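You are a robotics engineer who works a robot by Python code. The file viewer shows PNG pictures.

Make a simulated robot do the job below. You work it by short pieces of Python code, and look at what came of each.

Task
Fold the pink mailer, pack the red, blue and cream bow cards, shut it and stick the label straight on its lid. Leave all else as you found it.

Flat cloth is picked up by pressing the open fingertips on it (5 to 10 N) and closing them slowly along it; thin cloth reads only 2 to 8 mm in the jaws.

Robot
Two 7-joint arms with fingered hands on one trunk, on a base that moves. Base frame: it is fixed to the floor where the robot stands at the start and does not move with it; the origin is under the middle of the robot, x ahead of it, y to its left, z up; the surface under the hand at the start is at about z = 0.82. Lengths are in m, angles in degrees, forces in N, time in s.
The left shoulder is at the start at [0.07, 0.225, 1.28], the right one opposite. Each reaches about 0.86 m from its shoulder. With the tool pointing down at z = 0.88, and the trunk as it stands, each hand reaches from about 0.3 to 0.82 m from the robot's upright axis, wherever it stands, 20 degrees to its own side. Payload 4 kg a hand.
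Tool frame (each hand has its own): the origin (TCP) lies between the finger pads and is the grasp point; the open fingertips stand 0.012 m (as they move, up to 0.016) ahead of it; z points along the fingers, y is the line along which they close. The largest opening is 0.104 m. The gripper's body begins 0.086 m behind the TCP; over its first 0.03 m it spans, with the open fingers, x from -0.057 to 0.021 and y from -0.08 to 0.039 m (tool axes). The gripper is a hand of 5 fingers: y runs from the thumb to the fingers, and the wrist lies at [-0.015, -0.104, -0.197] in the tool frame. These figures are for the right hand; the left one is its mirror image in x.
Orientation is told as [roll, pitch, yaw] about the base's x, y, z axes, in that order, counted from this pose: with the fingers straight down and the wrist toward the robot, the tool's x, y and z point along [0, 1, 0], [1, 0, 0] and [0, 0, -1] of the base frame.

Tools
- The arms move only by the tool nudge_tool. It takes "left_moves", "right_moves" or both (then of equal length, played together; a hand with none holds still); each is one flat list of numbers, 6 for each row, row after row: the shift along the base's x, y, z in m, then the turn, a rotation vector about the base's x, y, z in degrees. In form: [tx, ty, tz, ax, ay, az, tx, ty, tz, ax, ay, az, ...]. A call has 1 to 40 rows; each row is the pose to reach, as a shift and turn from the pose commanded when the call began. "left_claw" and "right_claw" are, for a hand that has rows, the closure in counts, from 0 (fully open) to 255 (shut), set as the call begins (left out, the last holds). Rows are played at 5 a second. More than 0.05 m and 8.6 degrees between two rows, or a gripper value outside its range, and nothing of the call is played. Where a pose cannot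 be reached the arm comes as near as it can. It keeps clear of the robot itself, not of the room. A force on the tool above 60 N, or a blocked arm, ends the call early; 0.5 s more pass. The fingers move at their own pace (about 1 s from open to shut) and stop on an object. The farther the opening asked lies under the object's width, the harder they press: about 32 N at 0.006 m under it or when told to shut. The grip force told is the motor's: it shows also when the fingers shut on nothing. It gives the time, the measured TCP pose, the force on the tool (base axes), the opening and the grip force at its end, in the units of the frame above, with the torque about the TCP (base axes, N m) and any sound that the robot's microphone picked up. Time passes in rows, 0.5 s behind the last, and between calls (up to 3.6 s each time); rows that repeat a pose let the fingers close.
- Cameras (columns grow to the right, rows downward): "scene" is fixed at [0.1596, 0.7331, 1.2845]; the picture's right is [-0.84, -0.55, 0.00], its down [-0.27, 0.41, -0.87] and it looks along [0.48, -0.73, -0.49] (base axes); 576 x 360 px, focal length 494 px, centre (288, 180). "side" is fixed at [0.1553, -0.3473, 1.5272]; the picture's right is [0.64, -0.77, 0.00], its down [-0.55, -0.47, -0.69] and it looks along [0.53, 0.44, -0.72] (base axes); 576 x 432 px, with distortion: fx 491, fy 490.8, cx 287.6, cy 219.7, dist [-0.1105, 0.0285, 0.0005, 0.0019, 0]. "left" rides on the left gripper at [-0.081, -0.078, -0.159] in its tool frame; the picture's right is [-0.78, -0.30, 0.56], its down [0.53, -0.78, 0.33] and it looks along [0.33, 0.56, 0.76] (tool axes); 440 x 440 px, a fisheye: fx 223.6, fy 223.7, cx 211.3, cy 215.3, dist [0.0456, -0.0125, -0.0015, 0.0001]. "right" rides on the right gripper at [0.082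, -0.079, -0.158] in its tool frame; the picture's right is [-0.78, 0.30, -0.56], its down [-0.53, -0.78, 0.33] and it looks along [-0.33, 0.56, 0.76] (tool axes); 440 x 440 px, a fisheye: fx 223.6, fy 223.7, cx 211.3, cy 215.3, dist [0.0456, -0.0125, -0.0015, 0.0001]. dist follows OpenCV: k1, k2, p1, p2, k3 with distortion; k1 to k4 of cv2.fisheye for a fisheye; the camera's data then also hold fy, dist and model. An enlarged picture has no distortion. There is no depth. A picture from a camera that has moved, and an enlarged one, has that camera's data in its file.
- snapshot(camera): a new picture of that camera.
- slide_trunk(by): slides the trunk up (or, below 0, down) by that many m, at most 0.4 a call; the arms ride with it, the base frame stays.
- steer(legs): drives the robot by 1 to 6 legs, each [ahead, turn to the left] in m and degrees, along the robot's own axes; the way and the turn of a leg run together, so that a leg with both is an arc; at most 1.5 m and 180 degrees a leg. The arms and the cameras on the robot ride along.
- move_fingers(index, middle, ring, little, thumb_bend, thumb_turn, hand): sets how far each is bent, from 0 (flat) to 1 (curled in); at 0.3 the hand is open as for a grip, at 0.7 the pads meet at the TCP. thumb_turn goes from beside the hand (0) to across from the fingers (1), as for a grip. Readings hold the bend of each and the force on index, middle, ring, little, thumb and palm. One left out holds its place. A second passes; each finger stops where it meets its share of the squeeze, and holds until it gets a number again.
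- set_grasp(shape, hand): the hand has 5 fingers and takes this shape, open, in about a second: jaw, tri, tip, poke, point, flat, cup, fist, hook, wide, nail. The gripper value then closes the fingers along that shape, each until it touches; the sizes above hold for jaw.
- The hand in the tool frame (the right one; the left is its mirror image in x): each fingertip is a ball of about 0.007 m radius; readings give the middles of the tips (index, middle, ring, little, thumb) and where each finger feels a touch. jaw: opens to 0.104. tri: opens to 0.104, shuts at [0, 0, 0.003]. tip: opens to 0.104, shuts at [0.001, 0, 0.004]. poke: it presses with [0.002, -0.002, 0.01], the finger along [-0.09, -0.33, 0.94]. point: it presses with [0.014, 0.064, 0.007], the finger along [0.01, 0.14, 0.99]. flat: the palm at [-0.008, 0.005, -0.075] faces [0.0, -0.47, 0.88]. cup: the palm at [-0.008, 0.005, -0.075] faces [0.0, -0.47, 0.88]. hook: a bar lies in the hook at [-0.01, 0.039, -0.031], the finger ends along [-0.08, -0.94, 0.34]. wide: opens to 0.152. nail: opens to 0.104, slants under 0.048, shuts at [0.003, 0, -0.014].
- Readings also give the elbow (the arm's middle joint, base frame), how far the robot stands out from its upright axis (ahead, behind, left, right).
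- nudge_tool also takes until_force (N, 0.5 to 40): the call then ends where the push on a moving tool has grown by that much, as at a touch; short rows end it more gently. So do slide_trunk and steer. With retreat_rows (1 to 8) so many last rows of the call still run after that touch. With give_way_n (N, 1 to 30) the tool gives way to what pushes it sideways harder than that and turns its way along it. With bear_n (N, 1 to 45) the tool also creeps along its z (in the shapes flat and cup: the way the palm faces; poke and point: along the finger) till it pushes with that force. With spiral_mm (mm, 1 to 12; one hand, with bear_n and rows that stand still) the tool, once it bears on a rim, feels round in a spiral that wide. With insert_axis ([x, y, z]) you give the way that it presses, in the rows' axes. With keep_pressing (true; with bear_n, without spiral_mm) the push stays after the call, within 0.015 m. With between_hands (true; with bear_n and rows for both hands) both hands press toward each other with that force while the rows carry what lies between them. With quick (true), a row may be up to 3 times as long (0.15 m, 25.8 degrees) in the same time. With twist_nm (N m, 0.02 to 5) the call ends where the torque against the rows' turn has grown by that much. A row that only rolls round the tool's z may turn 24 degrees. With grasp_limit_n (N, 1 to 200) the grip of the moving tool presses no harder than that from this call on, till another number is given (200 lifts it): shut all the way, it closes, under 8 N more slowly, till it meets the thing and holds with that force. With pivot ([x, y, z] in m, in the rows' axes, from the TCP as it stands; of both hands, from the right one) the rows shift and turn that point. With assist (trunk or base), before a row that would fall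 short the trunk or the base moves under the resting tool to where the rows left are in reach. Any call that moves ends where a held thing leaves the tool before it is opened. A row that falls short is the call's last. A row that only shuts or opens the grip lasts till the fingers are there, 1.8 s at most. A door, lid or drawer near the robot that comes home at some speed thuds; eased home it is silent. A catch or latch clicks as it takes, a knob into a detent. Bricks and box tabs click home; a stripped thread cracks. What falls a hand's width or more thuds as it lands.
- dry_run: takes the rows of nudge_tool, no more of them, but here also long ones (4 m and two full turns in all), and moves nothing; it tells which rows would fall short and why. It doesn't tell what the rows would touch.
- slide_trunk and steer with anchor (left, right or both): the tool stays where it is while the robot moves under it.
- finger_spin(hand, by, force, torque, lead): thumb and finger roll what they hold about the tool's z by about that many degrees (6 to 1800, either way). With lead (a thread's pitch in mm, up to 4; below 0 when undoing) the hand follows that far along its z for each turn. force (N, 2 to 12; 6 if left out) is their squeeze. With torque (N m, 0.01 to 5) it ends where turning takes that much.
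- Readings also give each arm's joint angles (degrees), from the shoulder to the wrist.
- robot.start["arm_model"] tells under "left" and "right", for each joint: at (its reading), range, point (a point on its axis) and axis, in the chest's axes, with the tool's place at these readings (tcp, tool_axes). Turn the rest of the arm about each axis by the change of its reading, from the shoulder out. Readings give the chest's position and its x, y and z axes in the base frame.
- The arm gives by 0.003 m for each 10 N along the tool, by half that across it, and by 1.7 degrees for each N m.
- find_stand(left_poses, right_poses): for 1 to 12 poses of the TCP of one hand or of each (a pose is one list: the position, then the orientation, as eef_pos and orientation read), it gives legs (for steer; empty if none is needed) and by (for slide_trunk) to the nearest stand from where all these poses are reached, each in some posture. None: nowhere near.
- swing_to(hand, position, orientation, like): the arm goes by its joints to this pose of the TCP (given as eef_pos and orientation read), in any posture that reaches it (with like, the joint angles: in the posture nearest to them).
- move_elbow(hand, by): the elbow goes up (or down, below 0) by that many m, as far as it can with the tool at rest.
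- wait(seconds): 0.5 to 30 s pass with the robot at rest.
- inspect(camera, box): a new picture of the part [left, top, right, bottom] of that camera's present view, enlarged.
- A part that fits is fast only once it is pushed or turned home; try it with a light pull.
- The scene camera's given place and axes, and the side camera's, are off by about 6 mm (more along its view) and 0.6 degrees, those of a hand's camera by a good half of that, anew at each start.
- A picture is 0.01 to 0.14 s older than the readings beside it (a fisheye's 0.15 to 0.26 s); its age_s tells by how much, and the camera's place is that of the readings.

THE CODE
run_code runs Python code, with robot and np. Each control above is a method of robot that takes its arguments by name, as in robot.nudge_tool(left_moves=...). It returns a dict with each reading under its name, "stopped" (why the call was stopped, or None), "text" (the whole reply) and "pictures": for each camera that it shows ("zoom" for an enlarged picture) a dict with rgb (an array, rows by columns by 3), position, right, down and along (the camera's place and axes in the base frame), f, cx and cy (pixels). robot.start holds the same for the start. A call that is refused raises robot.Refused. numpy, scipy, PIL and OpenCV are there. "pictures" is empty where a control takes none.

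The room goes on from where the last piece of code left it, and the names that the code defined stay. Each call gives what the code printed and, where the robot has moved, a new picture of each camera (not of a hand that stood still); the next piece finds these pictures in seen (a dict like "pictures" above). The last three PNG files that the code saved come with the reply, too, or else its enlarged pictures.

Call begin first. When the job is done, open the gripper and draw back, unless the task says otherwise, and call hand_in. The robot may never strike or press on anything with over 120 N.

Request:
begin()

```text
The code runs in /workdir/runs/start0.
t: 0.0
left_eef_pos: [0.4747, 0.1181, 1.0411]
left_orientation: [0.0, 0.0, 0.0]
left_wrist_force: [-0.3, 0.7, 0.4]
left_torque: [0.03, 0.0, 0.01]
left_opening: 0.1035
left_grasp_force: 0.0
left_shape: jaw
left_bend: [0.3, 0.3, 0.3, 0.3, 0.3, 0.97]
left_finger forces: [0.0, 0.1, 0.0, 0.0, 0.1, 0.0]
left_fingertips: [[-0.0056, 0.0579, 0.0026], [0.0114, 0.0592, 0.0043], [0.0276, 0.0603, -0.0001], [0.0432, 0.0571, -0.0196], [0.0, -0.0592, 0.002]]
left_joint angles: [25.2, 5.9, -23.0, 128.0, 0.8, -114.8, 24.1]
left_elbow: [0.2274, 0.2515, 0.9885]
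right_eef_pos: [0.3985, -0.2619, 0.9655]
right_orientation: [0.0, 0.0, 0.1]
right_wrist_force: [0.1, -0.7, -0.8]
right_torque: [-0.03, -0.03, -0.02]
right_opening: 0.1035
right_grasp_force: 0.1
right_shape: jaw
right_bend: [0.3, 0.3, 0.3, 0.3, 0.3, 0.97]
right_finger forces: [0.0, 0.0, 0.0, 0.0, 0.0, 0.0]
right_fingertips: [[0.0062, 0.0574, 0.0034], [-0.0113, 0.0591, 0.0041], [-0.0277, 0.0588, -0.0005], [-0.0429, 0.0565, -0.0199], [-0.0004, -0.059, 0.0019]]
right_joint angles: [-6.5, 28.8, 0.4, 139.8, 20.8, -92.5, 21.4]
right_elbow: [0.0562, -0.3841, 0.9896]
trunk travel left (down, up): [-0.775, 0.165]
robot x, y, heading: [0.0003, 0.0008, 0.0]
stands out: [0.551, 0.27, 0.318, 0.456]
chest position: [0.0005, -0.0014, 1.2812]
chest axes: [[1.0, 0.0, -0.0001], [0.0, 1.0, 0.0001], [0.0001, -0.0001, 1.0]]
at 0 s; pictures: scene, right, left, side
```

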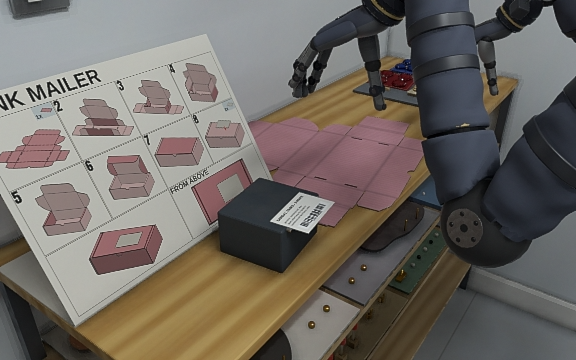

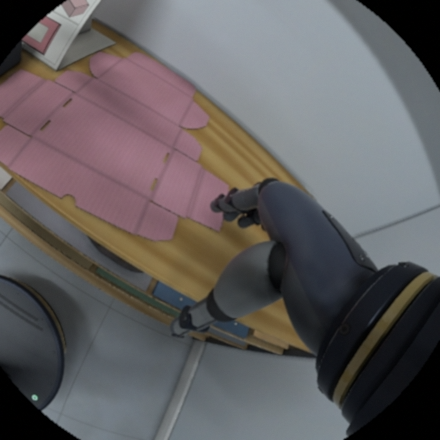

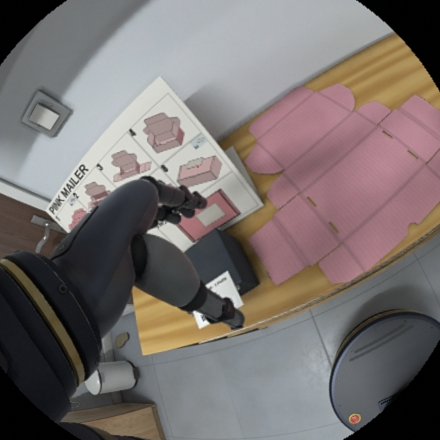

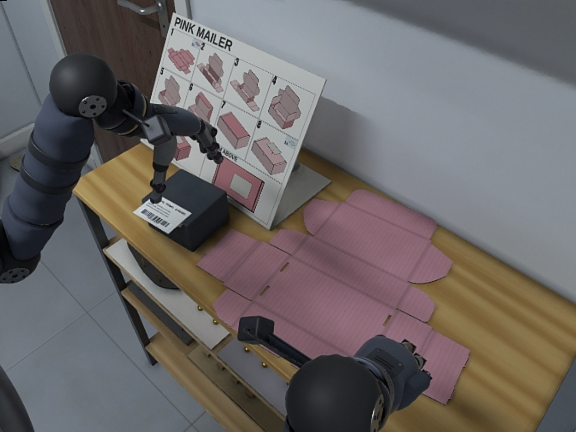

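```python
import time, json
from PIL import Image
print(robot.start.keys())
print(robot.start['arm_model'])
def save(p, name):
    Image.fromarray(np.asarray(p['rgb']).astype(np.uint8)).save(name)
r=robot.inspect(camera='scene', box=[0,50,140,190]); save(r['pictures']['zoom'],'a.png'); print(r['text']); print({k:v for k,v in r['pictures']['zoom'].items() if k!='rgb'}, r['pictures']['zoom']['rgb'].shape)
r=robot.inspect(camera='scene', box=[120,40,260,180]); save(r['pictures']['zoom'],'b.png')
r=robot.inspect(camera='scene', box=[20,140,280,300]); save(r['pictures']['zoom'],'c.png')
```

```text
dict_keys(['stopped', 'text', 't', 'left_eef_pos', 'left_orientation', 'left_wrist_force', 'left_torque', 'left_opening', 'left_grasp_force', 'left_shape', 'left_bend', 'left_finger forces', 'left_fingertips', 'left_joint angles', 'left_elbow', 'right_eef_pos', 'right_orientation', 'right_wrist_force', 'right_torque', 'right_opening', 'right_grasp_force', 'right_shape', 'right_bend', 'right_finger forces', 'right_fingertips', 'right_joint angles', 'right_elbow', 'trunk travel left (down, up)', 'robot x, y, heading', 'stands out', 'chest position', 'chest axes', 'pictures', 'arm_model'])
{'left': {'at': [25.18, 5.89, -23.04, 128.0, 0.78, -114.84, 24.06], 'range': [[-66.0, 170.0], [-23.0, 147.0], [-147.0, 147.0], [2.0, 144.0], [-164.0, 164.0], [-115.0, 115.0], [-172.0, 172.0]], 'point': [[0.0698, 0.1551, 0.0001], [0.0698, 0.2251, 0.0001], [0.1118, 0.2352, -0.0891], [0.2266, 0.2512, -0.2899], [0.2843, 0.2113, -0.2169], [0.3705, 0.1333, -0.0411], [0.4036, 0.1333, -0.085]], 'axis': [[0.0, -1.0, 0.0001], [0.9049, 0.0, 0.4257], [-0.4234, -0.1026, 0.9001], [-0.3139, -0.9154, -0.252], [-0.4091, 0.3699, -0.8342], [-0.3255, -0.9132, -0.2453], [-0.6018, 0.0, 0.7987]], 'slides': [False, False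, False, False, False, False, False], 'tcp': [0.4749, 0.1183, -0.2383], 'tool_axes': [[-0.0001, 1.0, 0.0], [1.0, 0.0001, 0.0], [0.0, 0.0, -1.0]]}, 'right': {'at': [-6.48, 28.82, 0.42, 139.8, 20.81, -92.47, 21.37], 'range': [[-66.0, 170.0], [-23.0, 147.0], [-147.0, 147.0], [2.0, 144.0], [-164.0, 164.0], [-115.0, 115.0], [-172.0, 172.0]], 'point': [[0.0698, -0.1549, 0.0001], [0.0698, -0.2249, 0.0001], [0.0601, -0.2726, -0.0861], [0.0571, -0.3842, -0.2894], [0.1422, -0.3544, -0.2433], [0.2933, -0.2776, -0.118], [0.3264, -0.2776, -0.1619]], 'axis': [[0.0, -1.0, 0.0001], [-0.9936, 0.0, 0.1127], [-0.0987, -0.4822, -0.8705], [0.0471, -0.876, 0.4799], [0.717, 0.3642, 0.5944], [0.2911, -0.9312, 0.2194], [0.6019, 0.0, -0.7986]], 'slides': [False, False, False, False, False, False, False], 'tcp': [0.3978, -0.2626, -0.3152], 'tool_axes': [[-0.0001, 1.0, -0.0001], [1.0, 0.0001, 0.0001], [0.0001, -0.0001, -1.0]]}}
2.57 times; it has an f, cx and cy of its own
{'position': array([0.1596, 0.7331, 1.2845]), 'right': array([-0.8368, -0.5475,  0.    ]), 'down': array([-0.2679,  0.4094, -0.8722]), 'along': array([ 0.4775, -0.7298, -0.4892]), 'f': 1271.7, 'cx': 740.6, 'cy': 334.3, 'age_s': 0.069} (360, 576, 3)
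at 0 s; pictures: a.png, b.png, c.png
```

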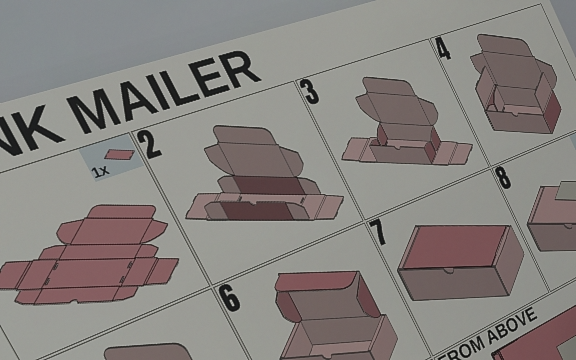

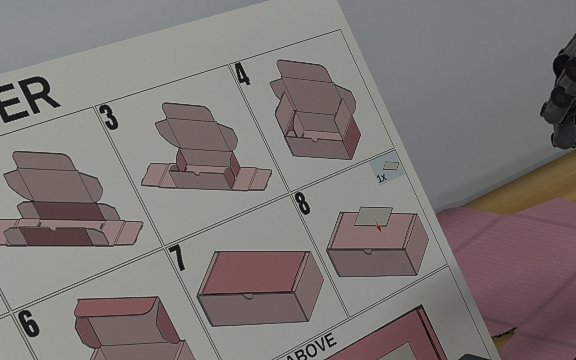

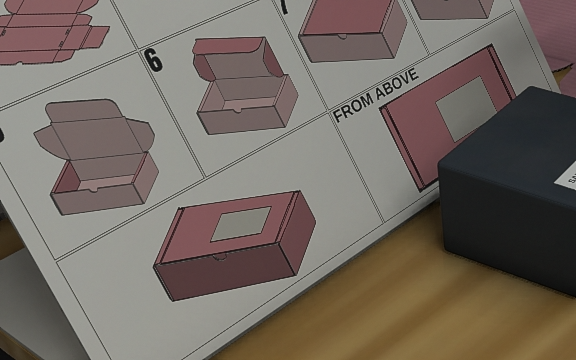

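```python
def zoom(cam, box, name=None):
    r=robot.inspect(camera=cam, box=[int(b) for b in box]); p=r['pictures']['zoom']
    if name: save(p,name)
    return p
def sheet(cam, boxes, name, cols=2):
    ims=[np.asarray(zoom(cam,b)['rgb']) for b in boxes]
    h=max(i.shape[0] for i in ims); w=max(i.shape[1] for i in ims)
    rows=(len(ims)+cols-1)//cols
    out=np.zeros((rows*h,cols*w,3),np.uint8)
    for k,i in enumerate(ims):
        out[(k//cols)*h:(k//cols)*h+i.shape[0],(k%cols)*w:(k%cols)*w+i.shape[1]]=i
    Image.fromarray(out).save(name)
sheet('scene',[[-0,115,96,175],[55,88,151,148],[105,68,201,128],[155,52,251,112]],'a.png')
sheet('scene',[[15,180,111,240],[85,148,181,208],[135,120,231,180],[180,98,276,158]],'b.png')
sheet('scene',[[75,220,171,280],[170,160,266,220],[250,180,346,240],[350,50,446,110]],'c.png')
```

```text
at 0 s; pictures: a.png, b.png, c.png
```

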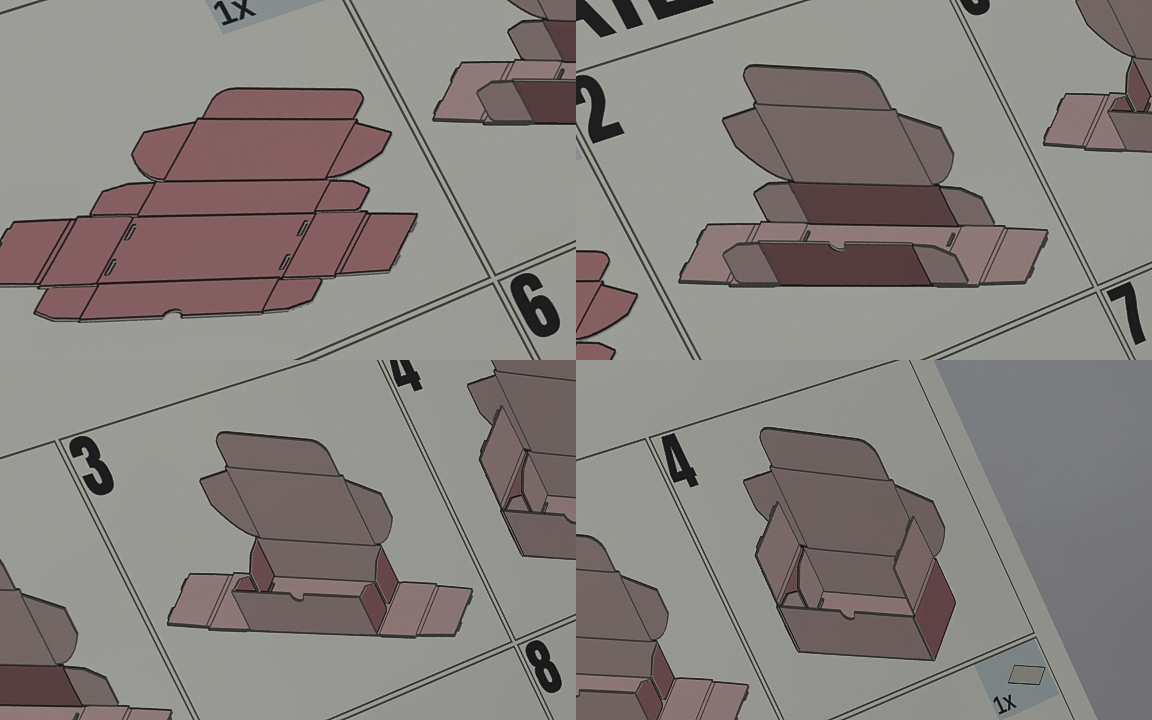

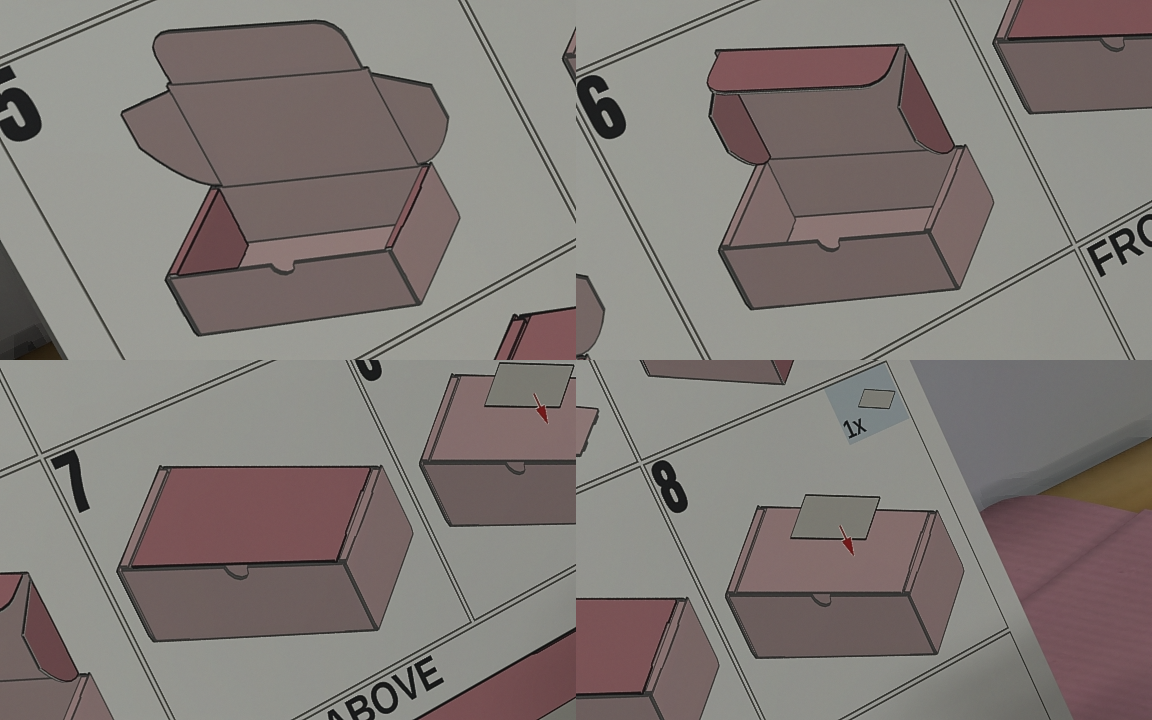

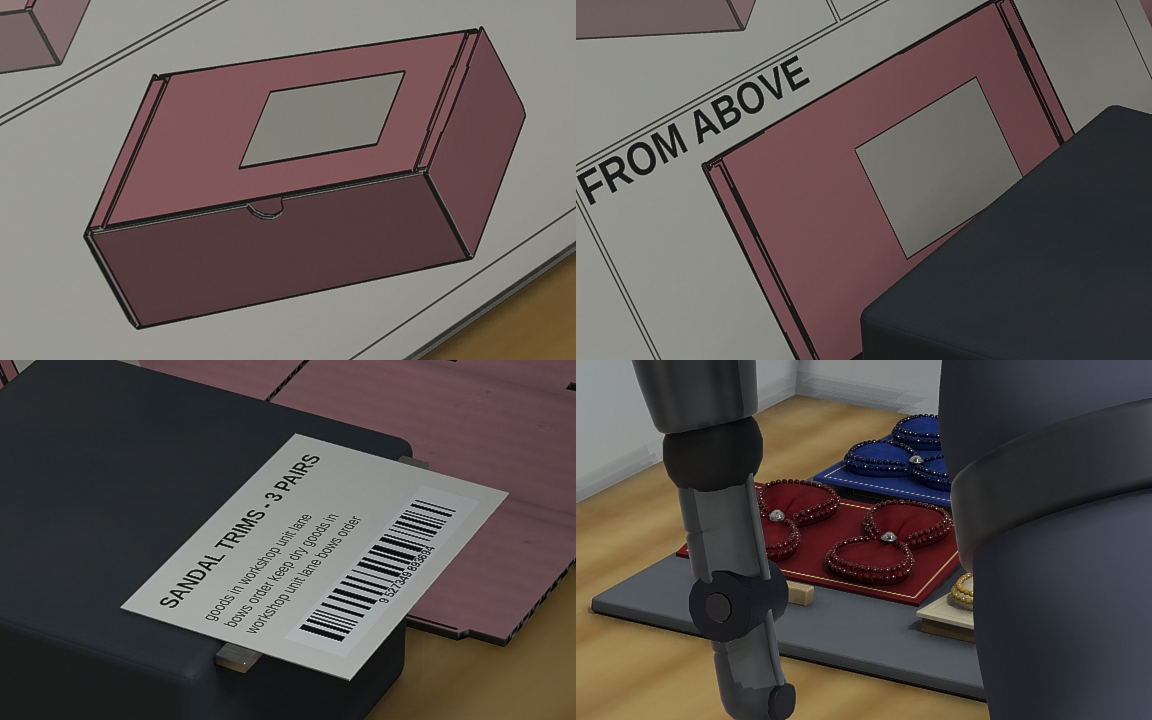

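```python
import cv2
from scipy.spatial.transform import Rotation as Rot
np.set_printoptions(precision=4, suppress=True, linewidth=150)
for c,p in robot.start['pictures'].items():
    print(c,{k:v for k,v in p.items() if k!='rgb'})
def camR(p): return np.array([p['right'],p['down'],p['along']],float)
def proj(p, X):
    X=np.atleast_2d(np.asarray(X,float)); Xc=(X-np.asarray(p['position']))@camR(p).T
    fx=p['f']; fy=p.get('fy',fx); d=p.get('dist'); m=p.get('model')
    if d is None:
        u=Xc[:,0]/Xc[:,2]; v=Xc[:,1]/Xc[:,2]
    elif len(d)==4:
        r=np.hypot(Xc[:,0],Xc[:,1])+1e-12; th=np.arctan2(r,Xc[:,2])
        td=th*(1+d[0]*th**2+d[1]*th**4+d[2]*th**6+d[3]*th**8)
        u=Xc[:,0]/r*td; v=Xc[:,1]/r*td
    else:
        x=Xc[:,0]/Xc[:,2]; y=Xc[:,1]/Xc[:,2]; r2=x*x+y*y
        k=1+d[0]*r2+d[1]*r2**2+d[4]*r2**3
        u=x*k+2*d[2]*x*y+d[3]*(r2+2*x*x); v=y*k+d[2]*(r2+2*y*y)+2*d[3]*x*y
    return np.stack([fx*u+p['cx'],fy*v+p['cy']],1)
def ray(p, uv):
    uv=np.atleast_2d(np.asarray(uv,float))
    fx=p['f']; fy=p.get('fy',fx); d=p.get('dist')
    K=np.array([[fx,0,p['cx']],[0,fy,p['cy']],[0,0,1.]])
    if d is None:
        D=np.c_[(uv[:,0]-p['cx'])/fx,(uv[:,1]-p['cy'])/fy,np.ones(len(uv))]
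    elif len(d)==4:
        x=(uv[:,0]-p['cx'])/fx; y=(uv[:,1]-p['cy'])/fy; td=np.hypot(x,y)+1e-12; th=td.copy()
        for _ in range(20): th=td/(1+d[0]*th**2+d[1]*th**4+d[2]*th**6+d[3]*th**8)
        D=np.c_[x/td*np.sin(th),y/td*np.sin(th),np.cos(th)]
    else:
        n=cv2.undistortPoints(uv.reshape(-1,1,2),K,np.array(d,float)).reshape(-1,2); D=np.c_[n,np.ones(len(uv))]
    D=D@camR(p); return D/np.linalg.norm(D,axis=1,keepdims=True)
def onz(p, uv, z):
    D=ray(p,uv); o=np.asarray(p['position'],float); t=(z-o[2])/D[:,2]; return o+D*t[:,None]
def tri(obs):
    A=np.zeros((3,3)); b=np.zeros(3)
    for p,uv in obs:
        d=ray(p,uv)[0]; M=np.eye(3)-np.outer(d,d); A+=M; b+=M@np.asarray(p['position'],float)
    X=np.linalg.solve(A,b)
    res=[np.linalg.norm(np.cross(X-np.asarray(p['position']),ray(p,uv)[0])) for p,uv in obs]
    return X,np.array(res)
def ortho(p, xr, yr, z, s=1500, grid=0.05):
    # image: up = +x, left = +y
    H=int((xr[1]-xr[0])*s); W=int((yr[1]-yr[0])*s)
    xs=xr[1]-(np.arange(H)+.5)/s; ys=yr[1]-(np.arange(W)+.5)/s
    Y,X=np.meshgrid(ys,xs); P=np.c_[X.ravel(),Y.ravel(),np.full(X.size,z)]
    uv=proj(p,P).astype(np.float32)
    out=cv2.remap(np.asarray(p['rgb']).astype(np.uint8),uv[:,0].reshape(H,W),uv[:,1].reshape(H,W),cv2.INTER_CUBIC)
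    if grid:
        out=np.ascontiguousarray(out)
        for x in np.arange(np.ceil(xr[0]/grid)*grid,xr[1],grid):
            r=int((xr[1]-x)*s); cv2.line(out,(0,r),(12,r),(0,255,255),1); cv2.putText(out,'%.2f'%x,(14,r+4),0,0.4,(0,255,255),1)
            for y in np.arange(np.ceil(yr[0]/grid)*grid,yr[1],grid):
                c=int((yr[1]-y)*s); cv2.drawMarker(out,(c,r),(0,255,255),cv2.MARKER_CROSS,5,1)
        for y in np.arange(np.ceil(yr[0]/grid)*grid,yr[1],grid):
            c=int((yr[1]-y)*s); cv2.putText(out,'%.2f'%y,(c-16,12),0,0.4,(0,255,255),1)
    return out
def sv(a,name): Image.fromarray(a).save(name)
P0=robot.start['pictures']
sv(ortho(P0['side'],(0.3,0.85),(-0.4,0.45),0.822,1300),'a.png')
sv(ortho(P0['left'],(0.3,0.85),(-0.4,0.45),0.822,1300),'b.png')
sv(ortho(P0['right'],(0.3,0.85),(-0.4,0.45),0.822,1300),'c.png')
```

```text
scene {'position': array([0.1596, 0.7331, 1.2845]), 'right': array([-0.8368, -0.5475,  0.    ]), 'down': array([-0.2679,  0.4094, -0.8722]), 'along': array([ 0.4775, -0.7298, -0.4892]), 'f': 494.5, 'cx': 288.0, 'cy': 180.0, 'age_s': 0.069}
right {'position': array([ 0.3178, -0.1809,  1.1214]), 'right': array([ 0.2978, -0.7767,  0.5551]), 'down': array([-0.7766, -0.5353, -0.3322]), 'along': array([ 0.5551, -0.3322, -0.7625]), 'f': 223.6, 'cx': 211.3, 'cy': 215.3, 'fy': 223.7, 'dist': array([ 0.0456, -0.0125, -0.0015,  0.0001]), 'model': 'fisheye', 'age_s': 0.22}
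left {'position': array([0.397 , 0.038 , 1.2009]), 'right': array([-0.2963, -0.7768, -0.5558]), 'down': array([-0.7769,  0.5345, -0.333 ]), 'along': array([ 0.5556,  0.3331, -0.7618]), 'f': 223.6, 'cx': 211.3, 'cy': 215.3, 'fy': 223.7, 'dist': array([ 0.0456, -0.0125, -0.0015,  0.0001]), 'model': 'fisheye', 'age_s': 0.25}
side {'position': array([ 0.1553, -0.3473,  1.5272]), 'right': array([ 0.6433, -0.7656,  0.    ]), 'down': array([-0.5539, -0.4654, -0.6904]), 'along': array([ 0.5286,  0.4441, -0.7234]), 'f': 491.0, 'cx': 287.6, 'cy': 219.7, 'fy': 490.8, 'dist': array([-0.1105,  0.0285,  0.0005,  0.0019,  0.    ]), 'model': 'radial', 'age_s': 0.105}
at 0 s; pictures: a.png, b.png, c.png
```

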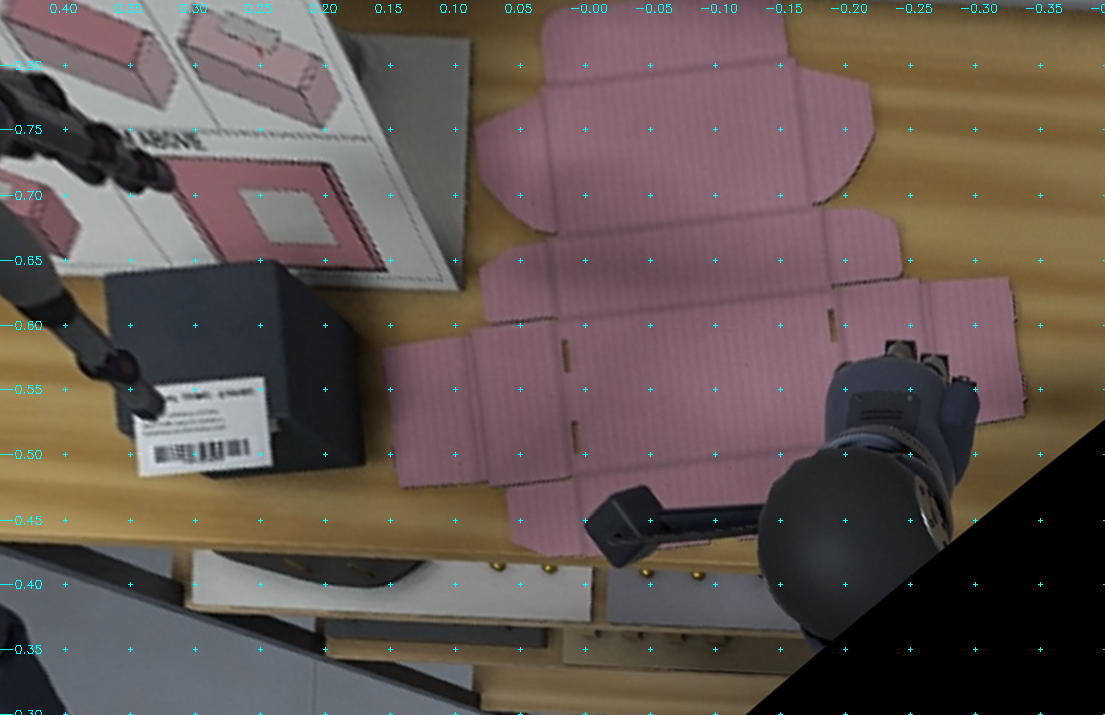

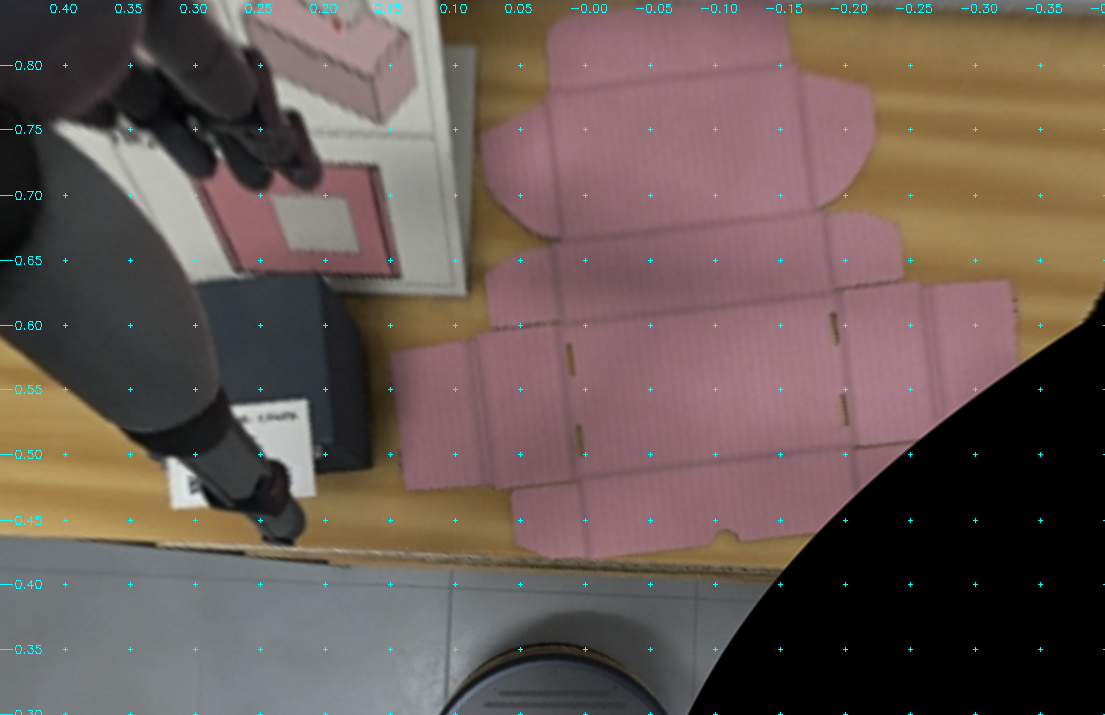

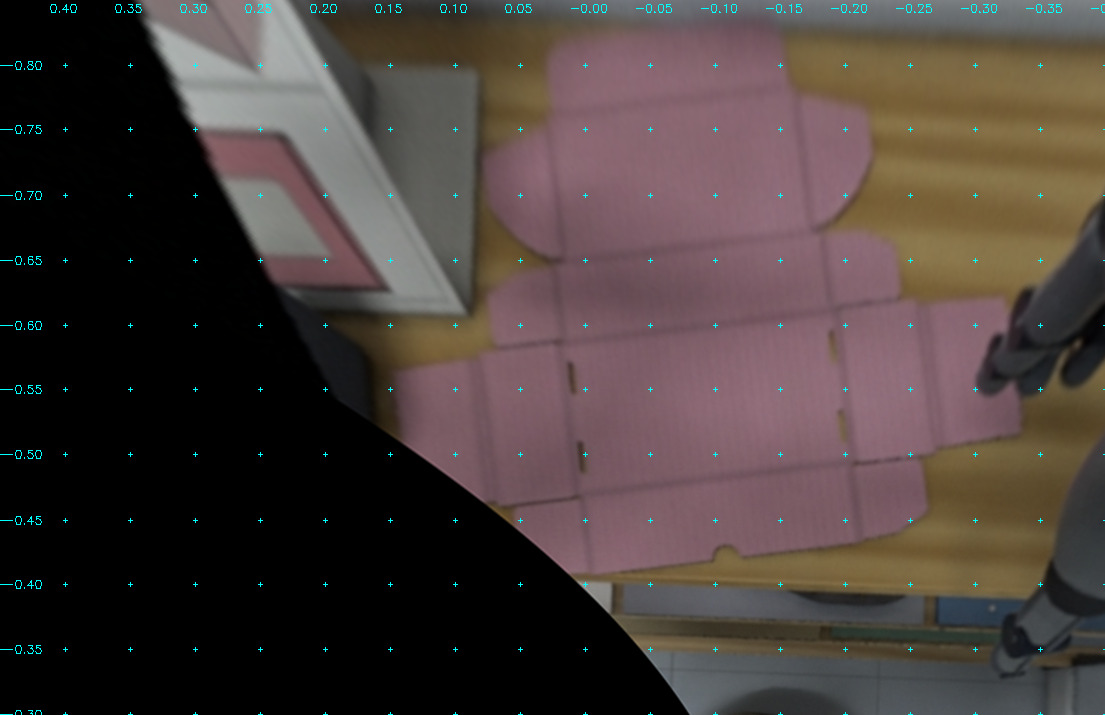

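```python
R0=np.array([[0,1,0],[1,0,0],[0,0,-1.]]).T
def rpy2R(o): return Rot.from_euler('xyz',o,degrees=True).as_matrix()@R0
def R2rpy(R): return Rot.from_matrix(R@R0.T).as_euler('xyz',degrees=True)
S=dict(robot.start)
LOG=[]
def upd(r):
    for k,v in r.items():
        if k not in('pictures',): S[k]=v
    return r
def pos(h): return np.array(S[h+'_eef_pos'],float)
def ori(h): return rpy2R(S[h+'_orientation'])
def brief(r=None,hands=('left','right')):
    s='t=%.1f stopped=%s'%(S['t'],S['stopped'])
    for h in hands:
        s+='\n %s p=%s o=%s F=%s open=%s ff=%s'%(h,S[h+'_eef_pos'],S[h+'_orientation'],S[h+'_wrist_force'],S.get(h+'_opening'),S.get(h+'_finger forces'))
    print(s)
    if r is not None:
        for l in r['text'].split('\n'):
            if not any(l.startswith(x) for x in('t:','left_','right_','trunk travel','robot x','stands out','chest ')): print('   >',l)
def rotv(R): return Rot.from_matrix(R).as_rotvec(degrees=True)
def Rv(v): return Rot.from_rotvec(np.asarray(v,float),degrees=True).as_matrix()
def interp(p0,Ra,wps,step=0.03,astep=7):
    # wps: list of (p,R); returns list of (p,R)
    out=[]
    for p,R in wps:
        p=np.asarray(p,float); v=rotv(R@Ra.T)
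        n=max(1,int(np.ceil(max(np.linalg.norm(p-p0)/step,np.linalg.norm(v)/astep)-1e-9)))
        for i in range(1,n+1): out.append((p0+(p-p0)*i/n,Rv(v*i/n)@Ra))
        p0,Ra=p,R
    return out
def rows(seq,p0,Ra):
    return [float(round(x,5)) for p,R in seq for x in list(p-p0)+list(rotv(R@Ra.T))]
print(onz(P0['scene'],[[398,78],[403,67],[354,90]],0.83))
r=upd(robot.nudge_tool(right_moves=rows(interp(pos('right'),ori('right'),[([0.40,-0.30,1.08],R0),([0.42,-0.55,1.08],R0)]),pos('right'),ori('right'))))
brief(r)
print(r['text'])
```

```text
[[ 0.6689 -0.6424  0.83  ]
 [ 0.6991 -0.7574  0.83  ]
 [ 0.7298 -0.4736  0.83  ]]
t=3.5 stopped=None
 left p=[0.4747, 0.1182, 1.041] o=[0.0, 0.0, 0.0] F=[-0.2, -0.7, 0.5] open=0.1035 ff=[0.0, 0.1, 0.0, 0.0, 0.0, 0.1]
 right p=[0.4183, -0.552, 1.0793] o=[0.0, 0.0, 0.1] F=[0.1, -0.4, 0.1] open=0.1038 ff=[0.0, 0.0, 0.0, 0.0, 0.0, 0.0]
   > right joints allow a turn about the tool's z of: [90.0, -90.0]
t: 3.5
left_eef_pos: [0.4747, 0.1182, 1.041]
left_orientation: [0.0, 0.0, 0.0]
left_wrist_force: [-0.2, -0.7, 0.5]
left_torque: [-0.01, 0.01, -0.02]
left_opening: 0.1035
left_grasp_force: 0.0
left_shape: jaw
left_bend: [0.3, 0.3, 0.3, 0.3, 0.3, 0.97]
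left_finger forces: [0.0, 0.1, 0.0, 0.0, 0.0, 0.1]
left_fingertips: [[-0.0056, 0.0579, 0.0026], [0.0114, 0.0592, 0.0043], [0.0276, 0.0603, -0.0001], [0.0432, 0.0571, -0.0196], [0.0, -0.0592, 0.002]]
left_joint angles: [25.2, 5.9, -23.0, 128.0, 0.8, -114.8, 24.1]
left_elbow: [0.2274, 0.2515, 0.9885]
right_eef_pos: [0.4183, -0.552, 1.0793]
right_orientation: [0.0, 0.0, 0.1]
right_wrist_force: [0.1, -0.4, 0.1]
right_torque: [-0.01, 0.0, -0.01]
right_opening: 0.1038
right_grasp_force: 0.0
right_shape: jaw
right_bend: [0.3, 0.3, 0.3, 0.3, 0.3, 0.97]
right_finger forces: [0.0, 0.0, 0.0, 0.0, 0.0, 0.0]
right_fingertips: [[0.0062, 0.0574, 0.0034], [-0.0113, 0.0591, 0.0041], [-0.0277, 0.0588, -0.0005], [-0.0429, 0.0565, -0.0199], [-0.0004, -0.059, 0.0019]]
right_joint angles: [-4.8, 54.2, 41.3, 105.4, 63.4, -91.0, -9.1]
right_elbow: [0.0712, -0.4984, 1.0957]
right joints allow a turn about the tool's z of: [90.0, -90.0]
trunk travel left (down, up): [-0.775, 0.165]
robot x, y, heading: [0.0003, 0.0008, 0.0]
stands out: [0.551, 0.27, 0.318, 0.614]
chest position: [0.0004, -0.0011, 1.2813]
chest axes: [[1.0, 0.0, -0.0001], [0.0, 1.0, -0.0001], [0.0001, 0.0001, 1.0]]
at 3 s; pictures: scene, right, side
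```

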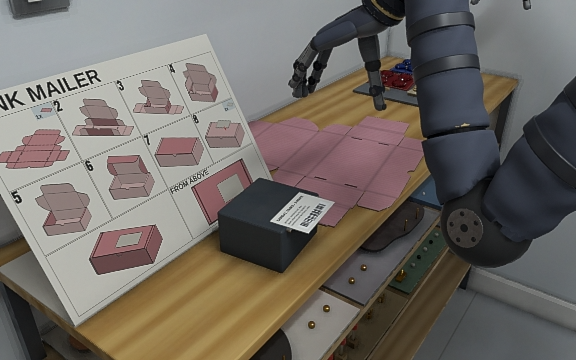

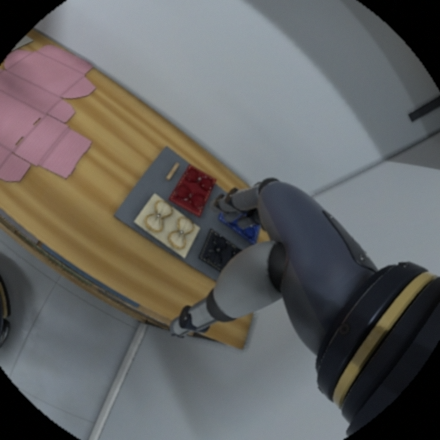

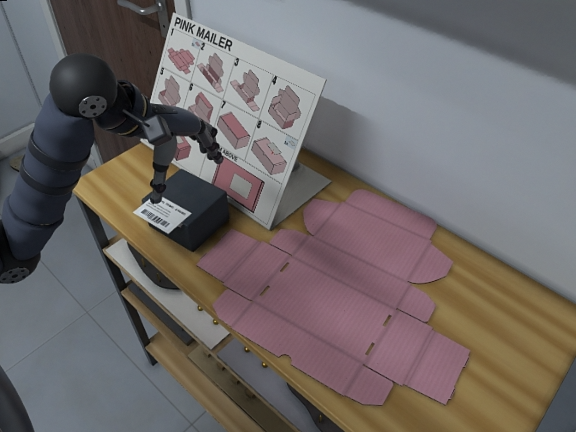

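```python
def mosaic(cam, xr, yr, z, s=2000, tiles=(2,2), grid=0.05, pad=6):
    base=robot.snapshot(camera=cam)['pictures'][cam]
    H=int((xr[1]-xr[0])*s); W=int((yr[1]-yr[0])*s); out=np.zeros((H,W,3),np.uint8)
    xs=np.linspace(xr[1],xr[0],tiles[0]+1); ys=np.linspace(yr[1],yr[0],tiles[1]+1)
    h,w=base['rgb'].shape[:2]
    for i in range(tiles[0]):
        for j in range(tiles[1]):
            uv=proj(base,[[x,y,z] for x in xs[i:i+2] for y in ys[j:j+2]])
            b=[max(0,uv[:,0].min()-pad),max(0,uv[:,1].min()-pad),min(w,uv[:,0].max()+pad),min(h,uv[:,1].max()+pad)]
            if b[2]-b[0]<8 or b[3]-b[1]<8: continue
            p=zoom(cam,b); o=ortho(p,xr,yr,z,s,grid)
            r0,r1=int((xr[1]-xs[i])*s),int((xr[1]-xs[i+1])*s); c0,c1=int((yr[1]-ys[j])*s),int((yr[1]-ys[j+1])*s)
            out[r0:r1,c0:c1]=o[r0:r1,c0:c1]
    return out
sv(mosaic('side',(0.39,0.87),(-0.37,0.2),0.822,2200,(3,3)),'a.png')
zoom('right',[110,130,280,300],'b.png')
PR1=seen['right']
sv(ortho(seen['right'],(0.35,0.85),(-1.0,-0.3),0.83,1400),'c.png')
```

```text
at 3 s; pictures: a.png, b.png, c.png
```

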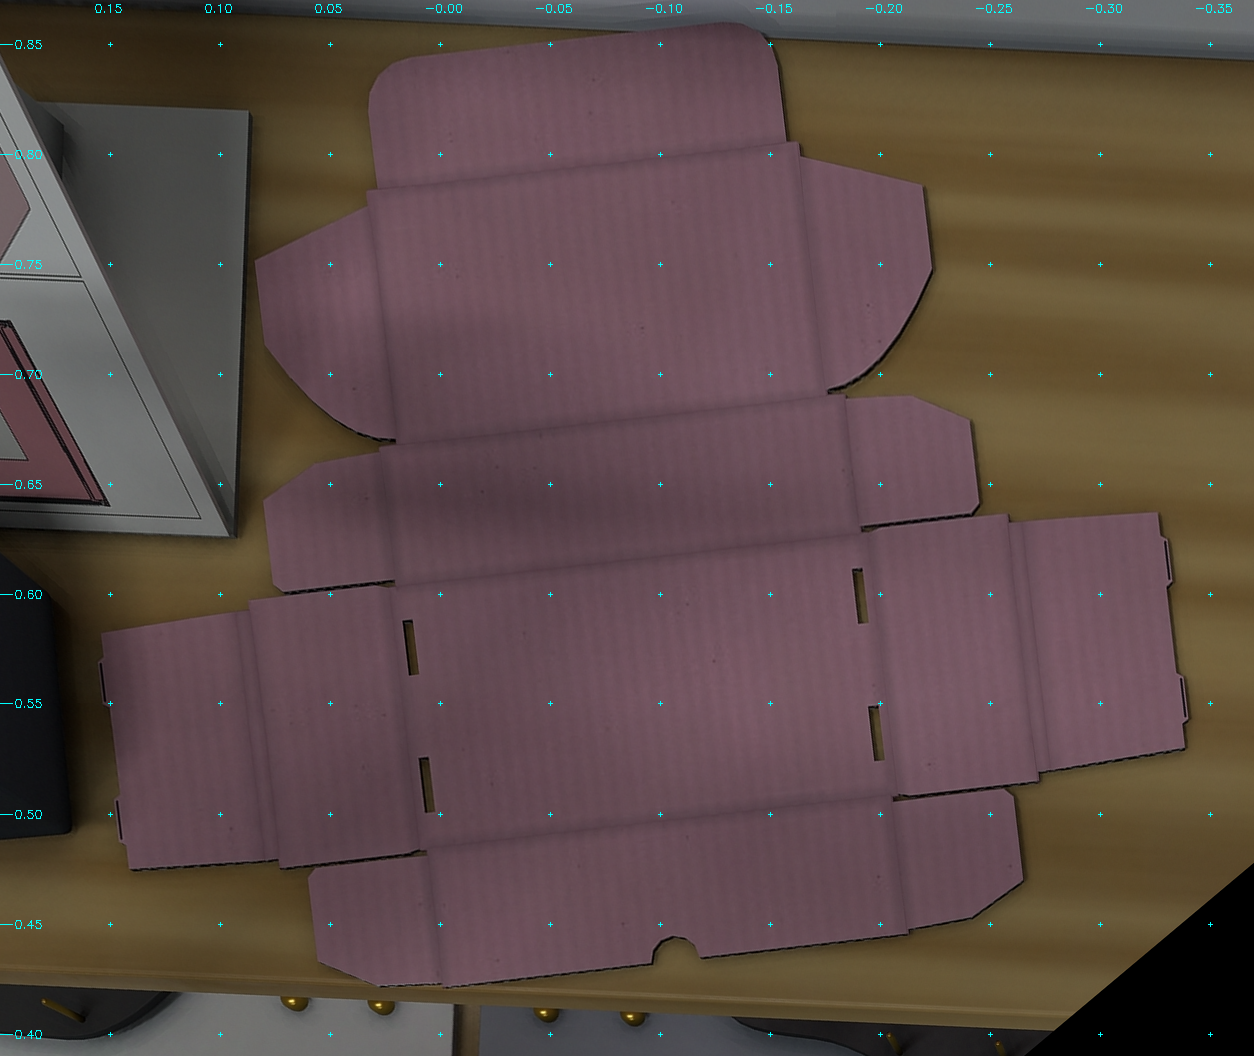

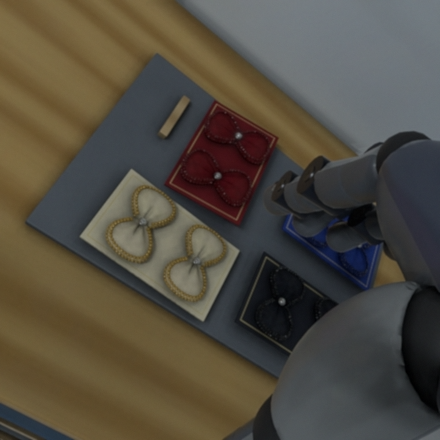

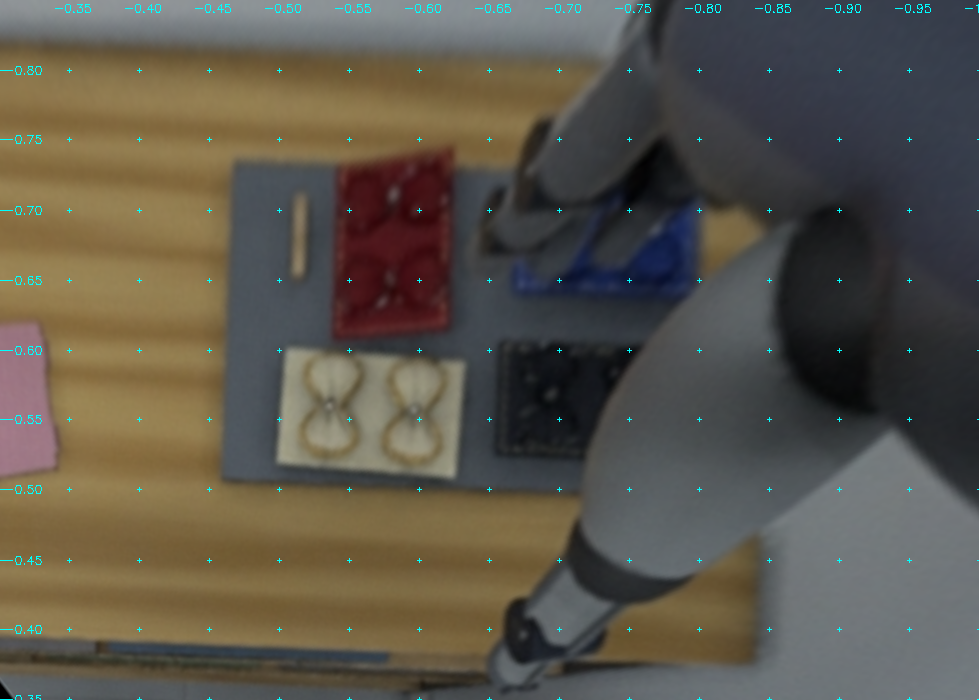

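```python
def go(h, wps, step=0.035, astep=7, hold=0, base=None, show=False, **kw):
    if isinstance(wps,tuple): wps=[wps]
    p0,Ra=(pos(h),ori(h)) if base is None else base
    wps=[(np.asarray(p,float),Ra if R is None else R) for p,R in wps]
    seq=interp(p0,Ra,wps,step,astep)+[wps[-1]]*hold
    r=None
    while seq:
        ch,seq=seq[:40],seq[40:]
        r=upd(robot.nudge_tool(**{h+'_moves':rows(ch,p0,Ra)},**kw))
        if r['stopped']: break
        p0,Ra=ch[-1]
    if show or r['stopped']: brief(r,(h,))
    return r
r=upd(robot.slide_trunk(by=0.08)); brief(r)
go('left',([0.42,0.25,1.12],R0),show=True)
go('right',[([0.45,-0.35,1.12],R0),([0.55,-0.12,0.98],R0)],show=True)
ims=[]
for sh in ['jaw','poke','point','nail','flat','hook']:
    r=upd(robot.set_grasp(shape=sh,hand='right'))
    print(sh,S['right_bend'],S['right_fingertips'],S.get('right_opening'))
    c=proj(P0['scene'],pos('right')+[0,0,0.05])[0]
    ims.append(np.asarray(zoom('scene',[c[0]-80,max(0,c[1]-55),c[0]+80,max(0,c[1]-55)+100])['rgb']))
sv(np.vstack([np.hstack(ims[i:i+2]) for i in (0,2,4)]),'a.png')
```

```text
t=5.0 stopped=None
 left p=[0.475, 0.1186, 1.1208] o=[0.0, 0.1, 0.0] F=[-0.2, 1.3, 0.2] open=0.1035 ff=[0.0, 0.0, 0.0, 0.1, 0.0, 0.0]
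 right p=[0.4189, -0.5527, 1.1584] o=[0.0, 0.0, 0.1] F=[0.3, 0.2, -0.3] open=0.1038 ff=[0.0, 0.0, 0.0, 0.0, 0.0, 0.0]
t=7.2 stopped=None
 left p=[0.4204, 0.2503, 1.1206] o=[0.0, 0.0, 0.0] F=[0.0, 0.2, 0.0] open=0.1035 ff=[0.0, 0.0, 0.0, 0.0, 0.0, 0.0]
   > left joints allow a turn about the tool's z of: [240.0, -10.0]
t=10.8 stopped=None
 right p=[0.5499, -0.1181, 0.9808] o=[0.0, 0.0, 0.1] F=[0.6, -0.6, -0.8] open=0.1038 ff=[0.0, 0.0, 0.1, 0.0, 0.0, 0.0]
   > right joints allow a turn about the tool's z of: [70.0, -210.0]
jaw [0.3, 0.3, 0.3, 0.3, 0.3, 0.97] [[0.0062, 0.0574, 0.0034], [-0.0113, 0.0591, 0.0041], [-0.0277, 0.0588, -0.0005], [-0.0429, 0.0565, -0.0199], [-0.0004, -0.059, 0.0019]] 0.1038
poke [0.66, 0.92, 0.93, 0.93, 1.0, 0.95] [[0.0009, 0.0067, 0.0044], [-0.0088, -0.0036, -0.0447], [-0.0247, -0.0071, -0.0513], [-0.0388, -0.0089, -0.056], [0.01, 0.0015, -0.0365]] 0.0
point [0.28, 0.97, 0.96, 0.96, 0.97, 0.58] [[0.0139, 0.0638, -0.0009], [-0.0093, -0.0085, -0.0518], [-0.0258, -0.0105, -0.0573], [-0.0364, -0.0119, -0.0607], [0.0191, 0.0333, -0.0264]] 0.0959
nail [0.3, 0.94, 0.95, 0.98, 0.35, 0.96] [[0.0005, 0.0592, 0.0019], [-0.009, -0.004, -0.0477], [-0.0252, -0.0085, -0.0556], [-0.0363, -0.01, -0.0644], [0.0023, -0.057, 0.0026]] 0.0983
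flat [0.0, 0.04, 0.06, 0.12, 0.33, 0.17] [[0.0121, 0.0954, -0.0235], [-0.0097, 0.1004, -0.0135], [-0.0324, 0.091, -0.0173], [-0.0573, 0.068, -0.0291], [0.0463, 0.0533, -0.0449]] 0.0
hook [0.57, 0.49, 0.55, 0.63, 0.35, 0.17] [[0.0088, 0.035, -0.0151], [-0.0107, 0.0393, -0.0069], [-0.0278, 0.0333, -0.0138], [-0.0477, 0.024, -0.0279], [0.0475, 0.0497, -0.0416]] 0.0399
at 18 s; pictures: scene, right, left, side, a.png
```

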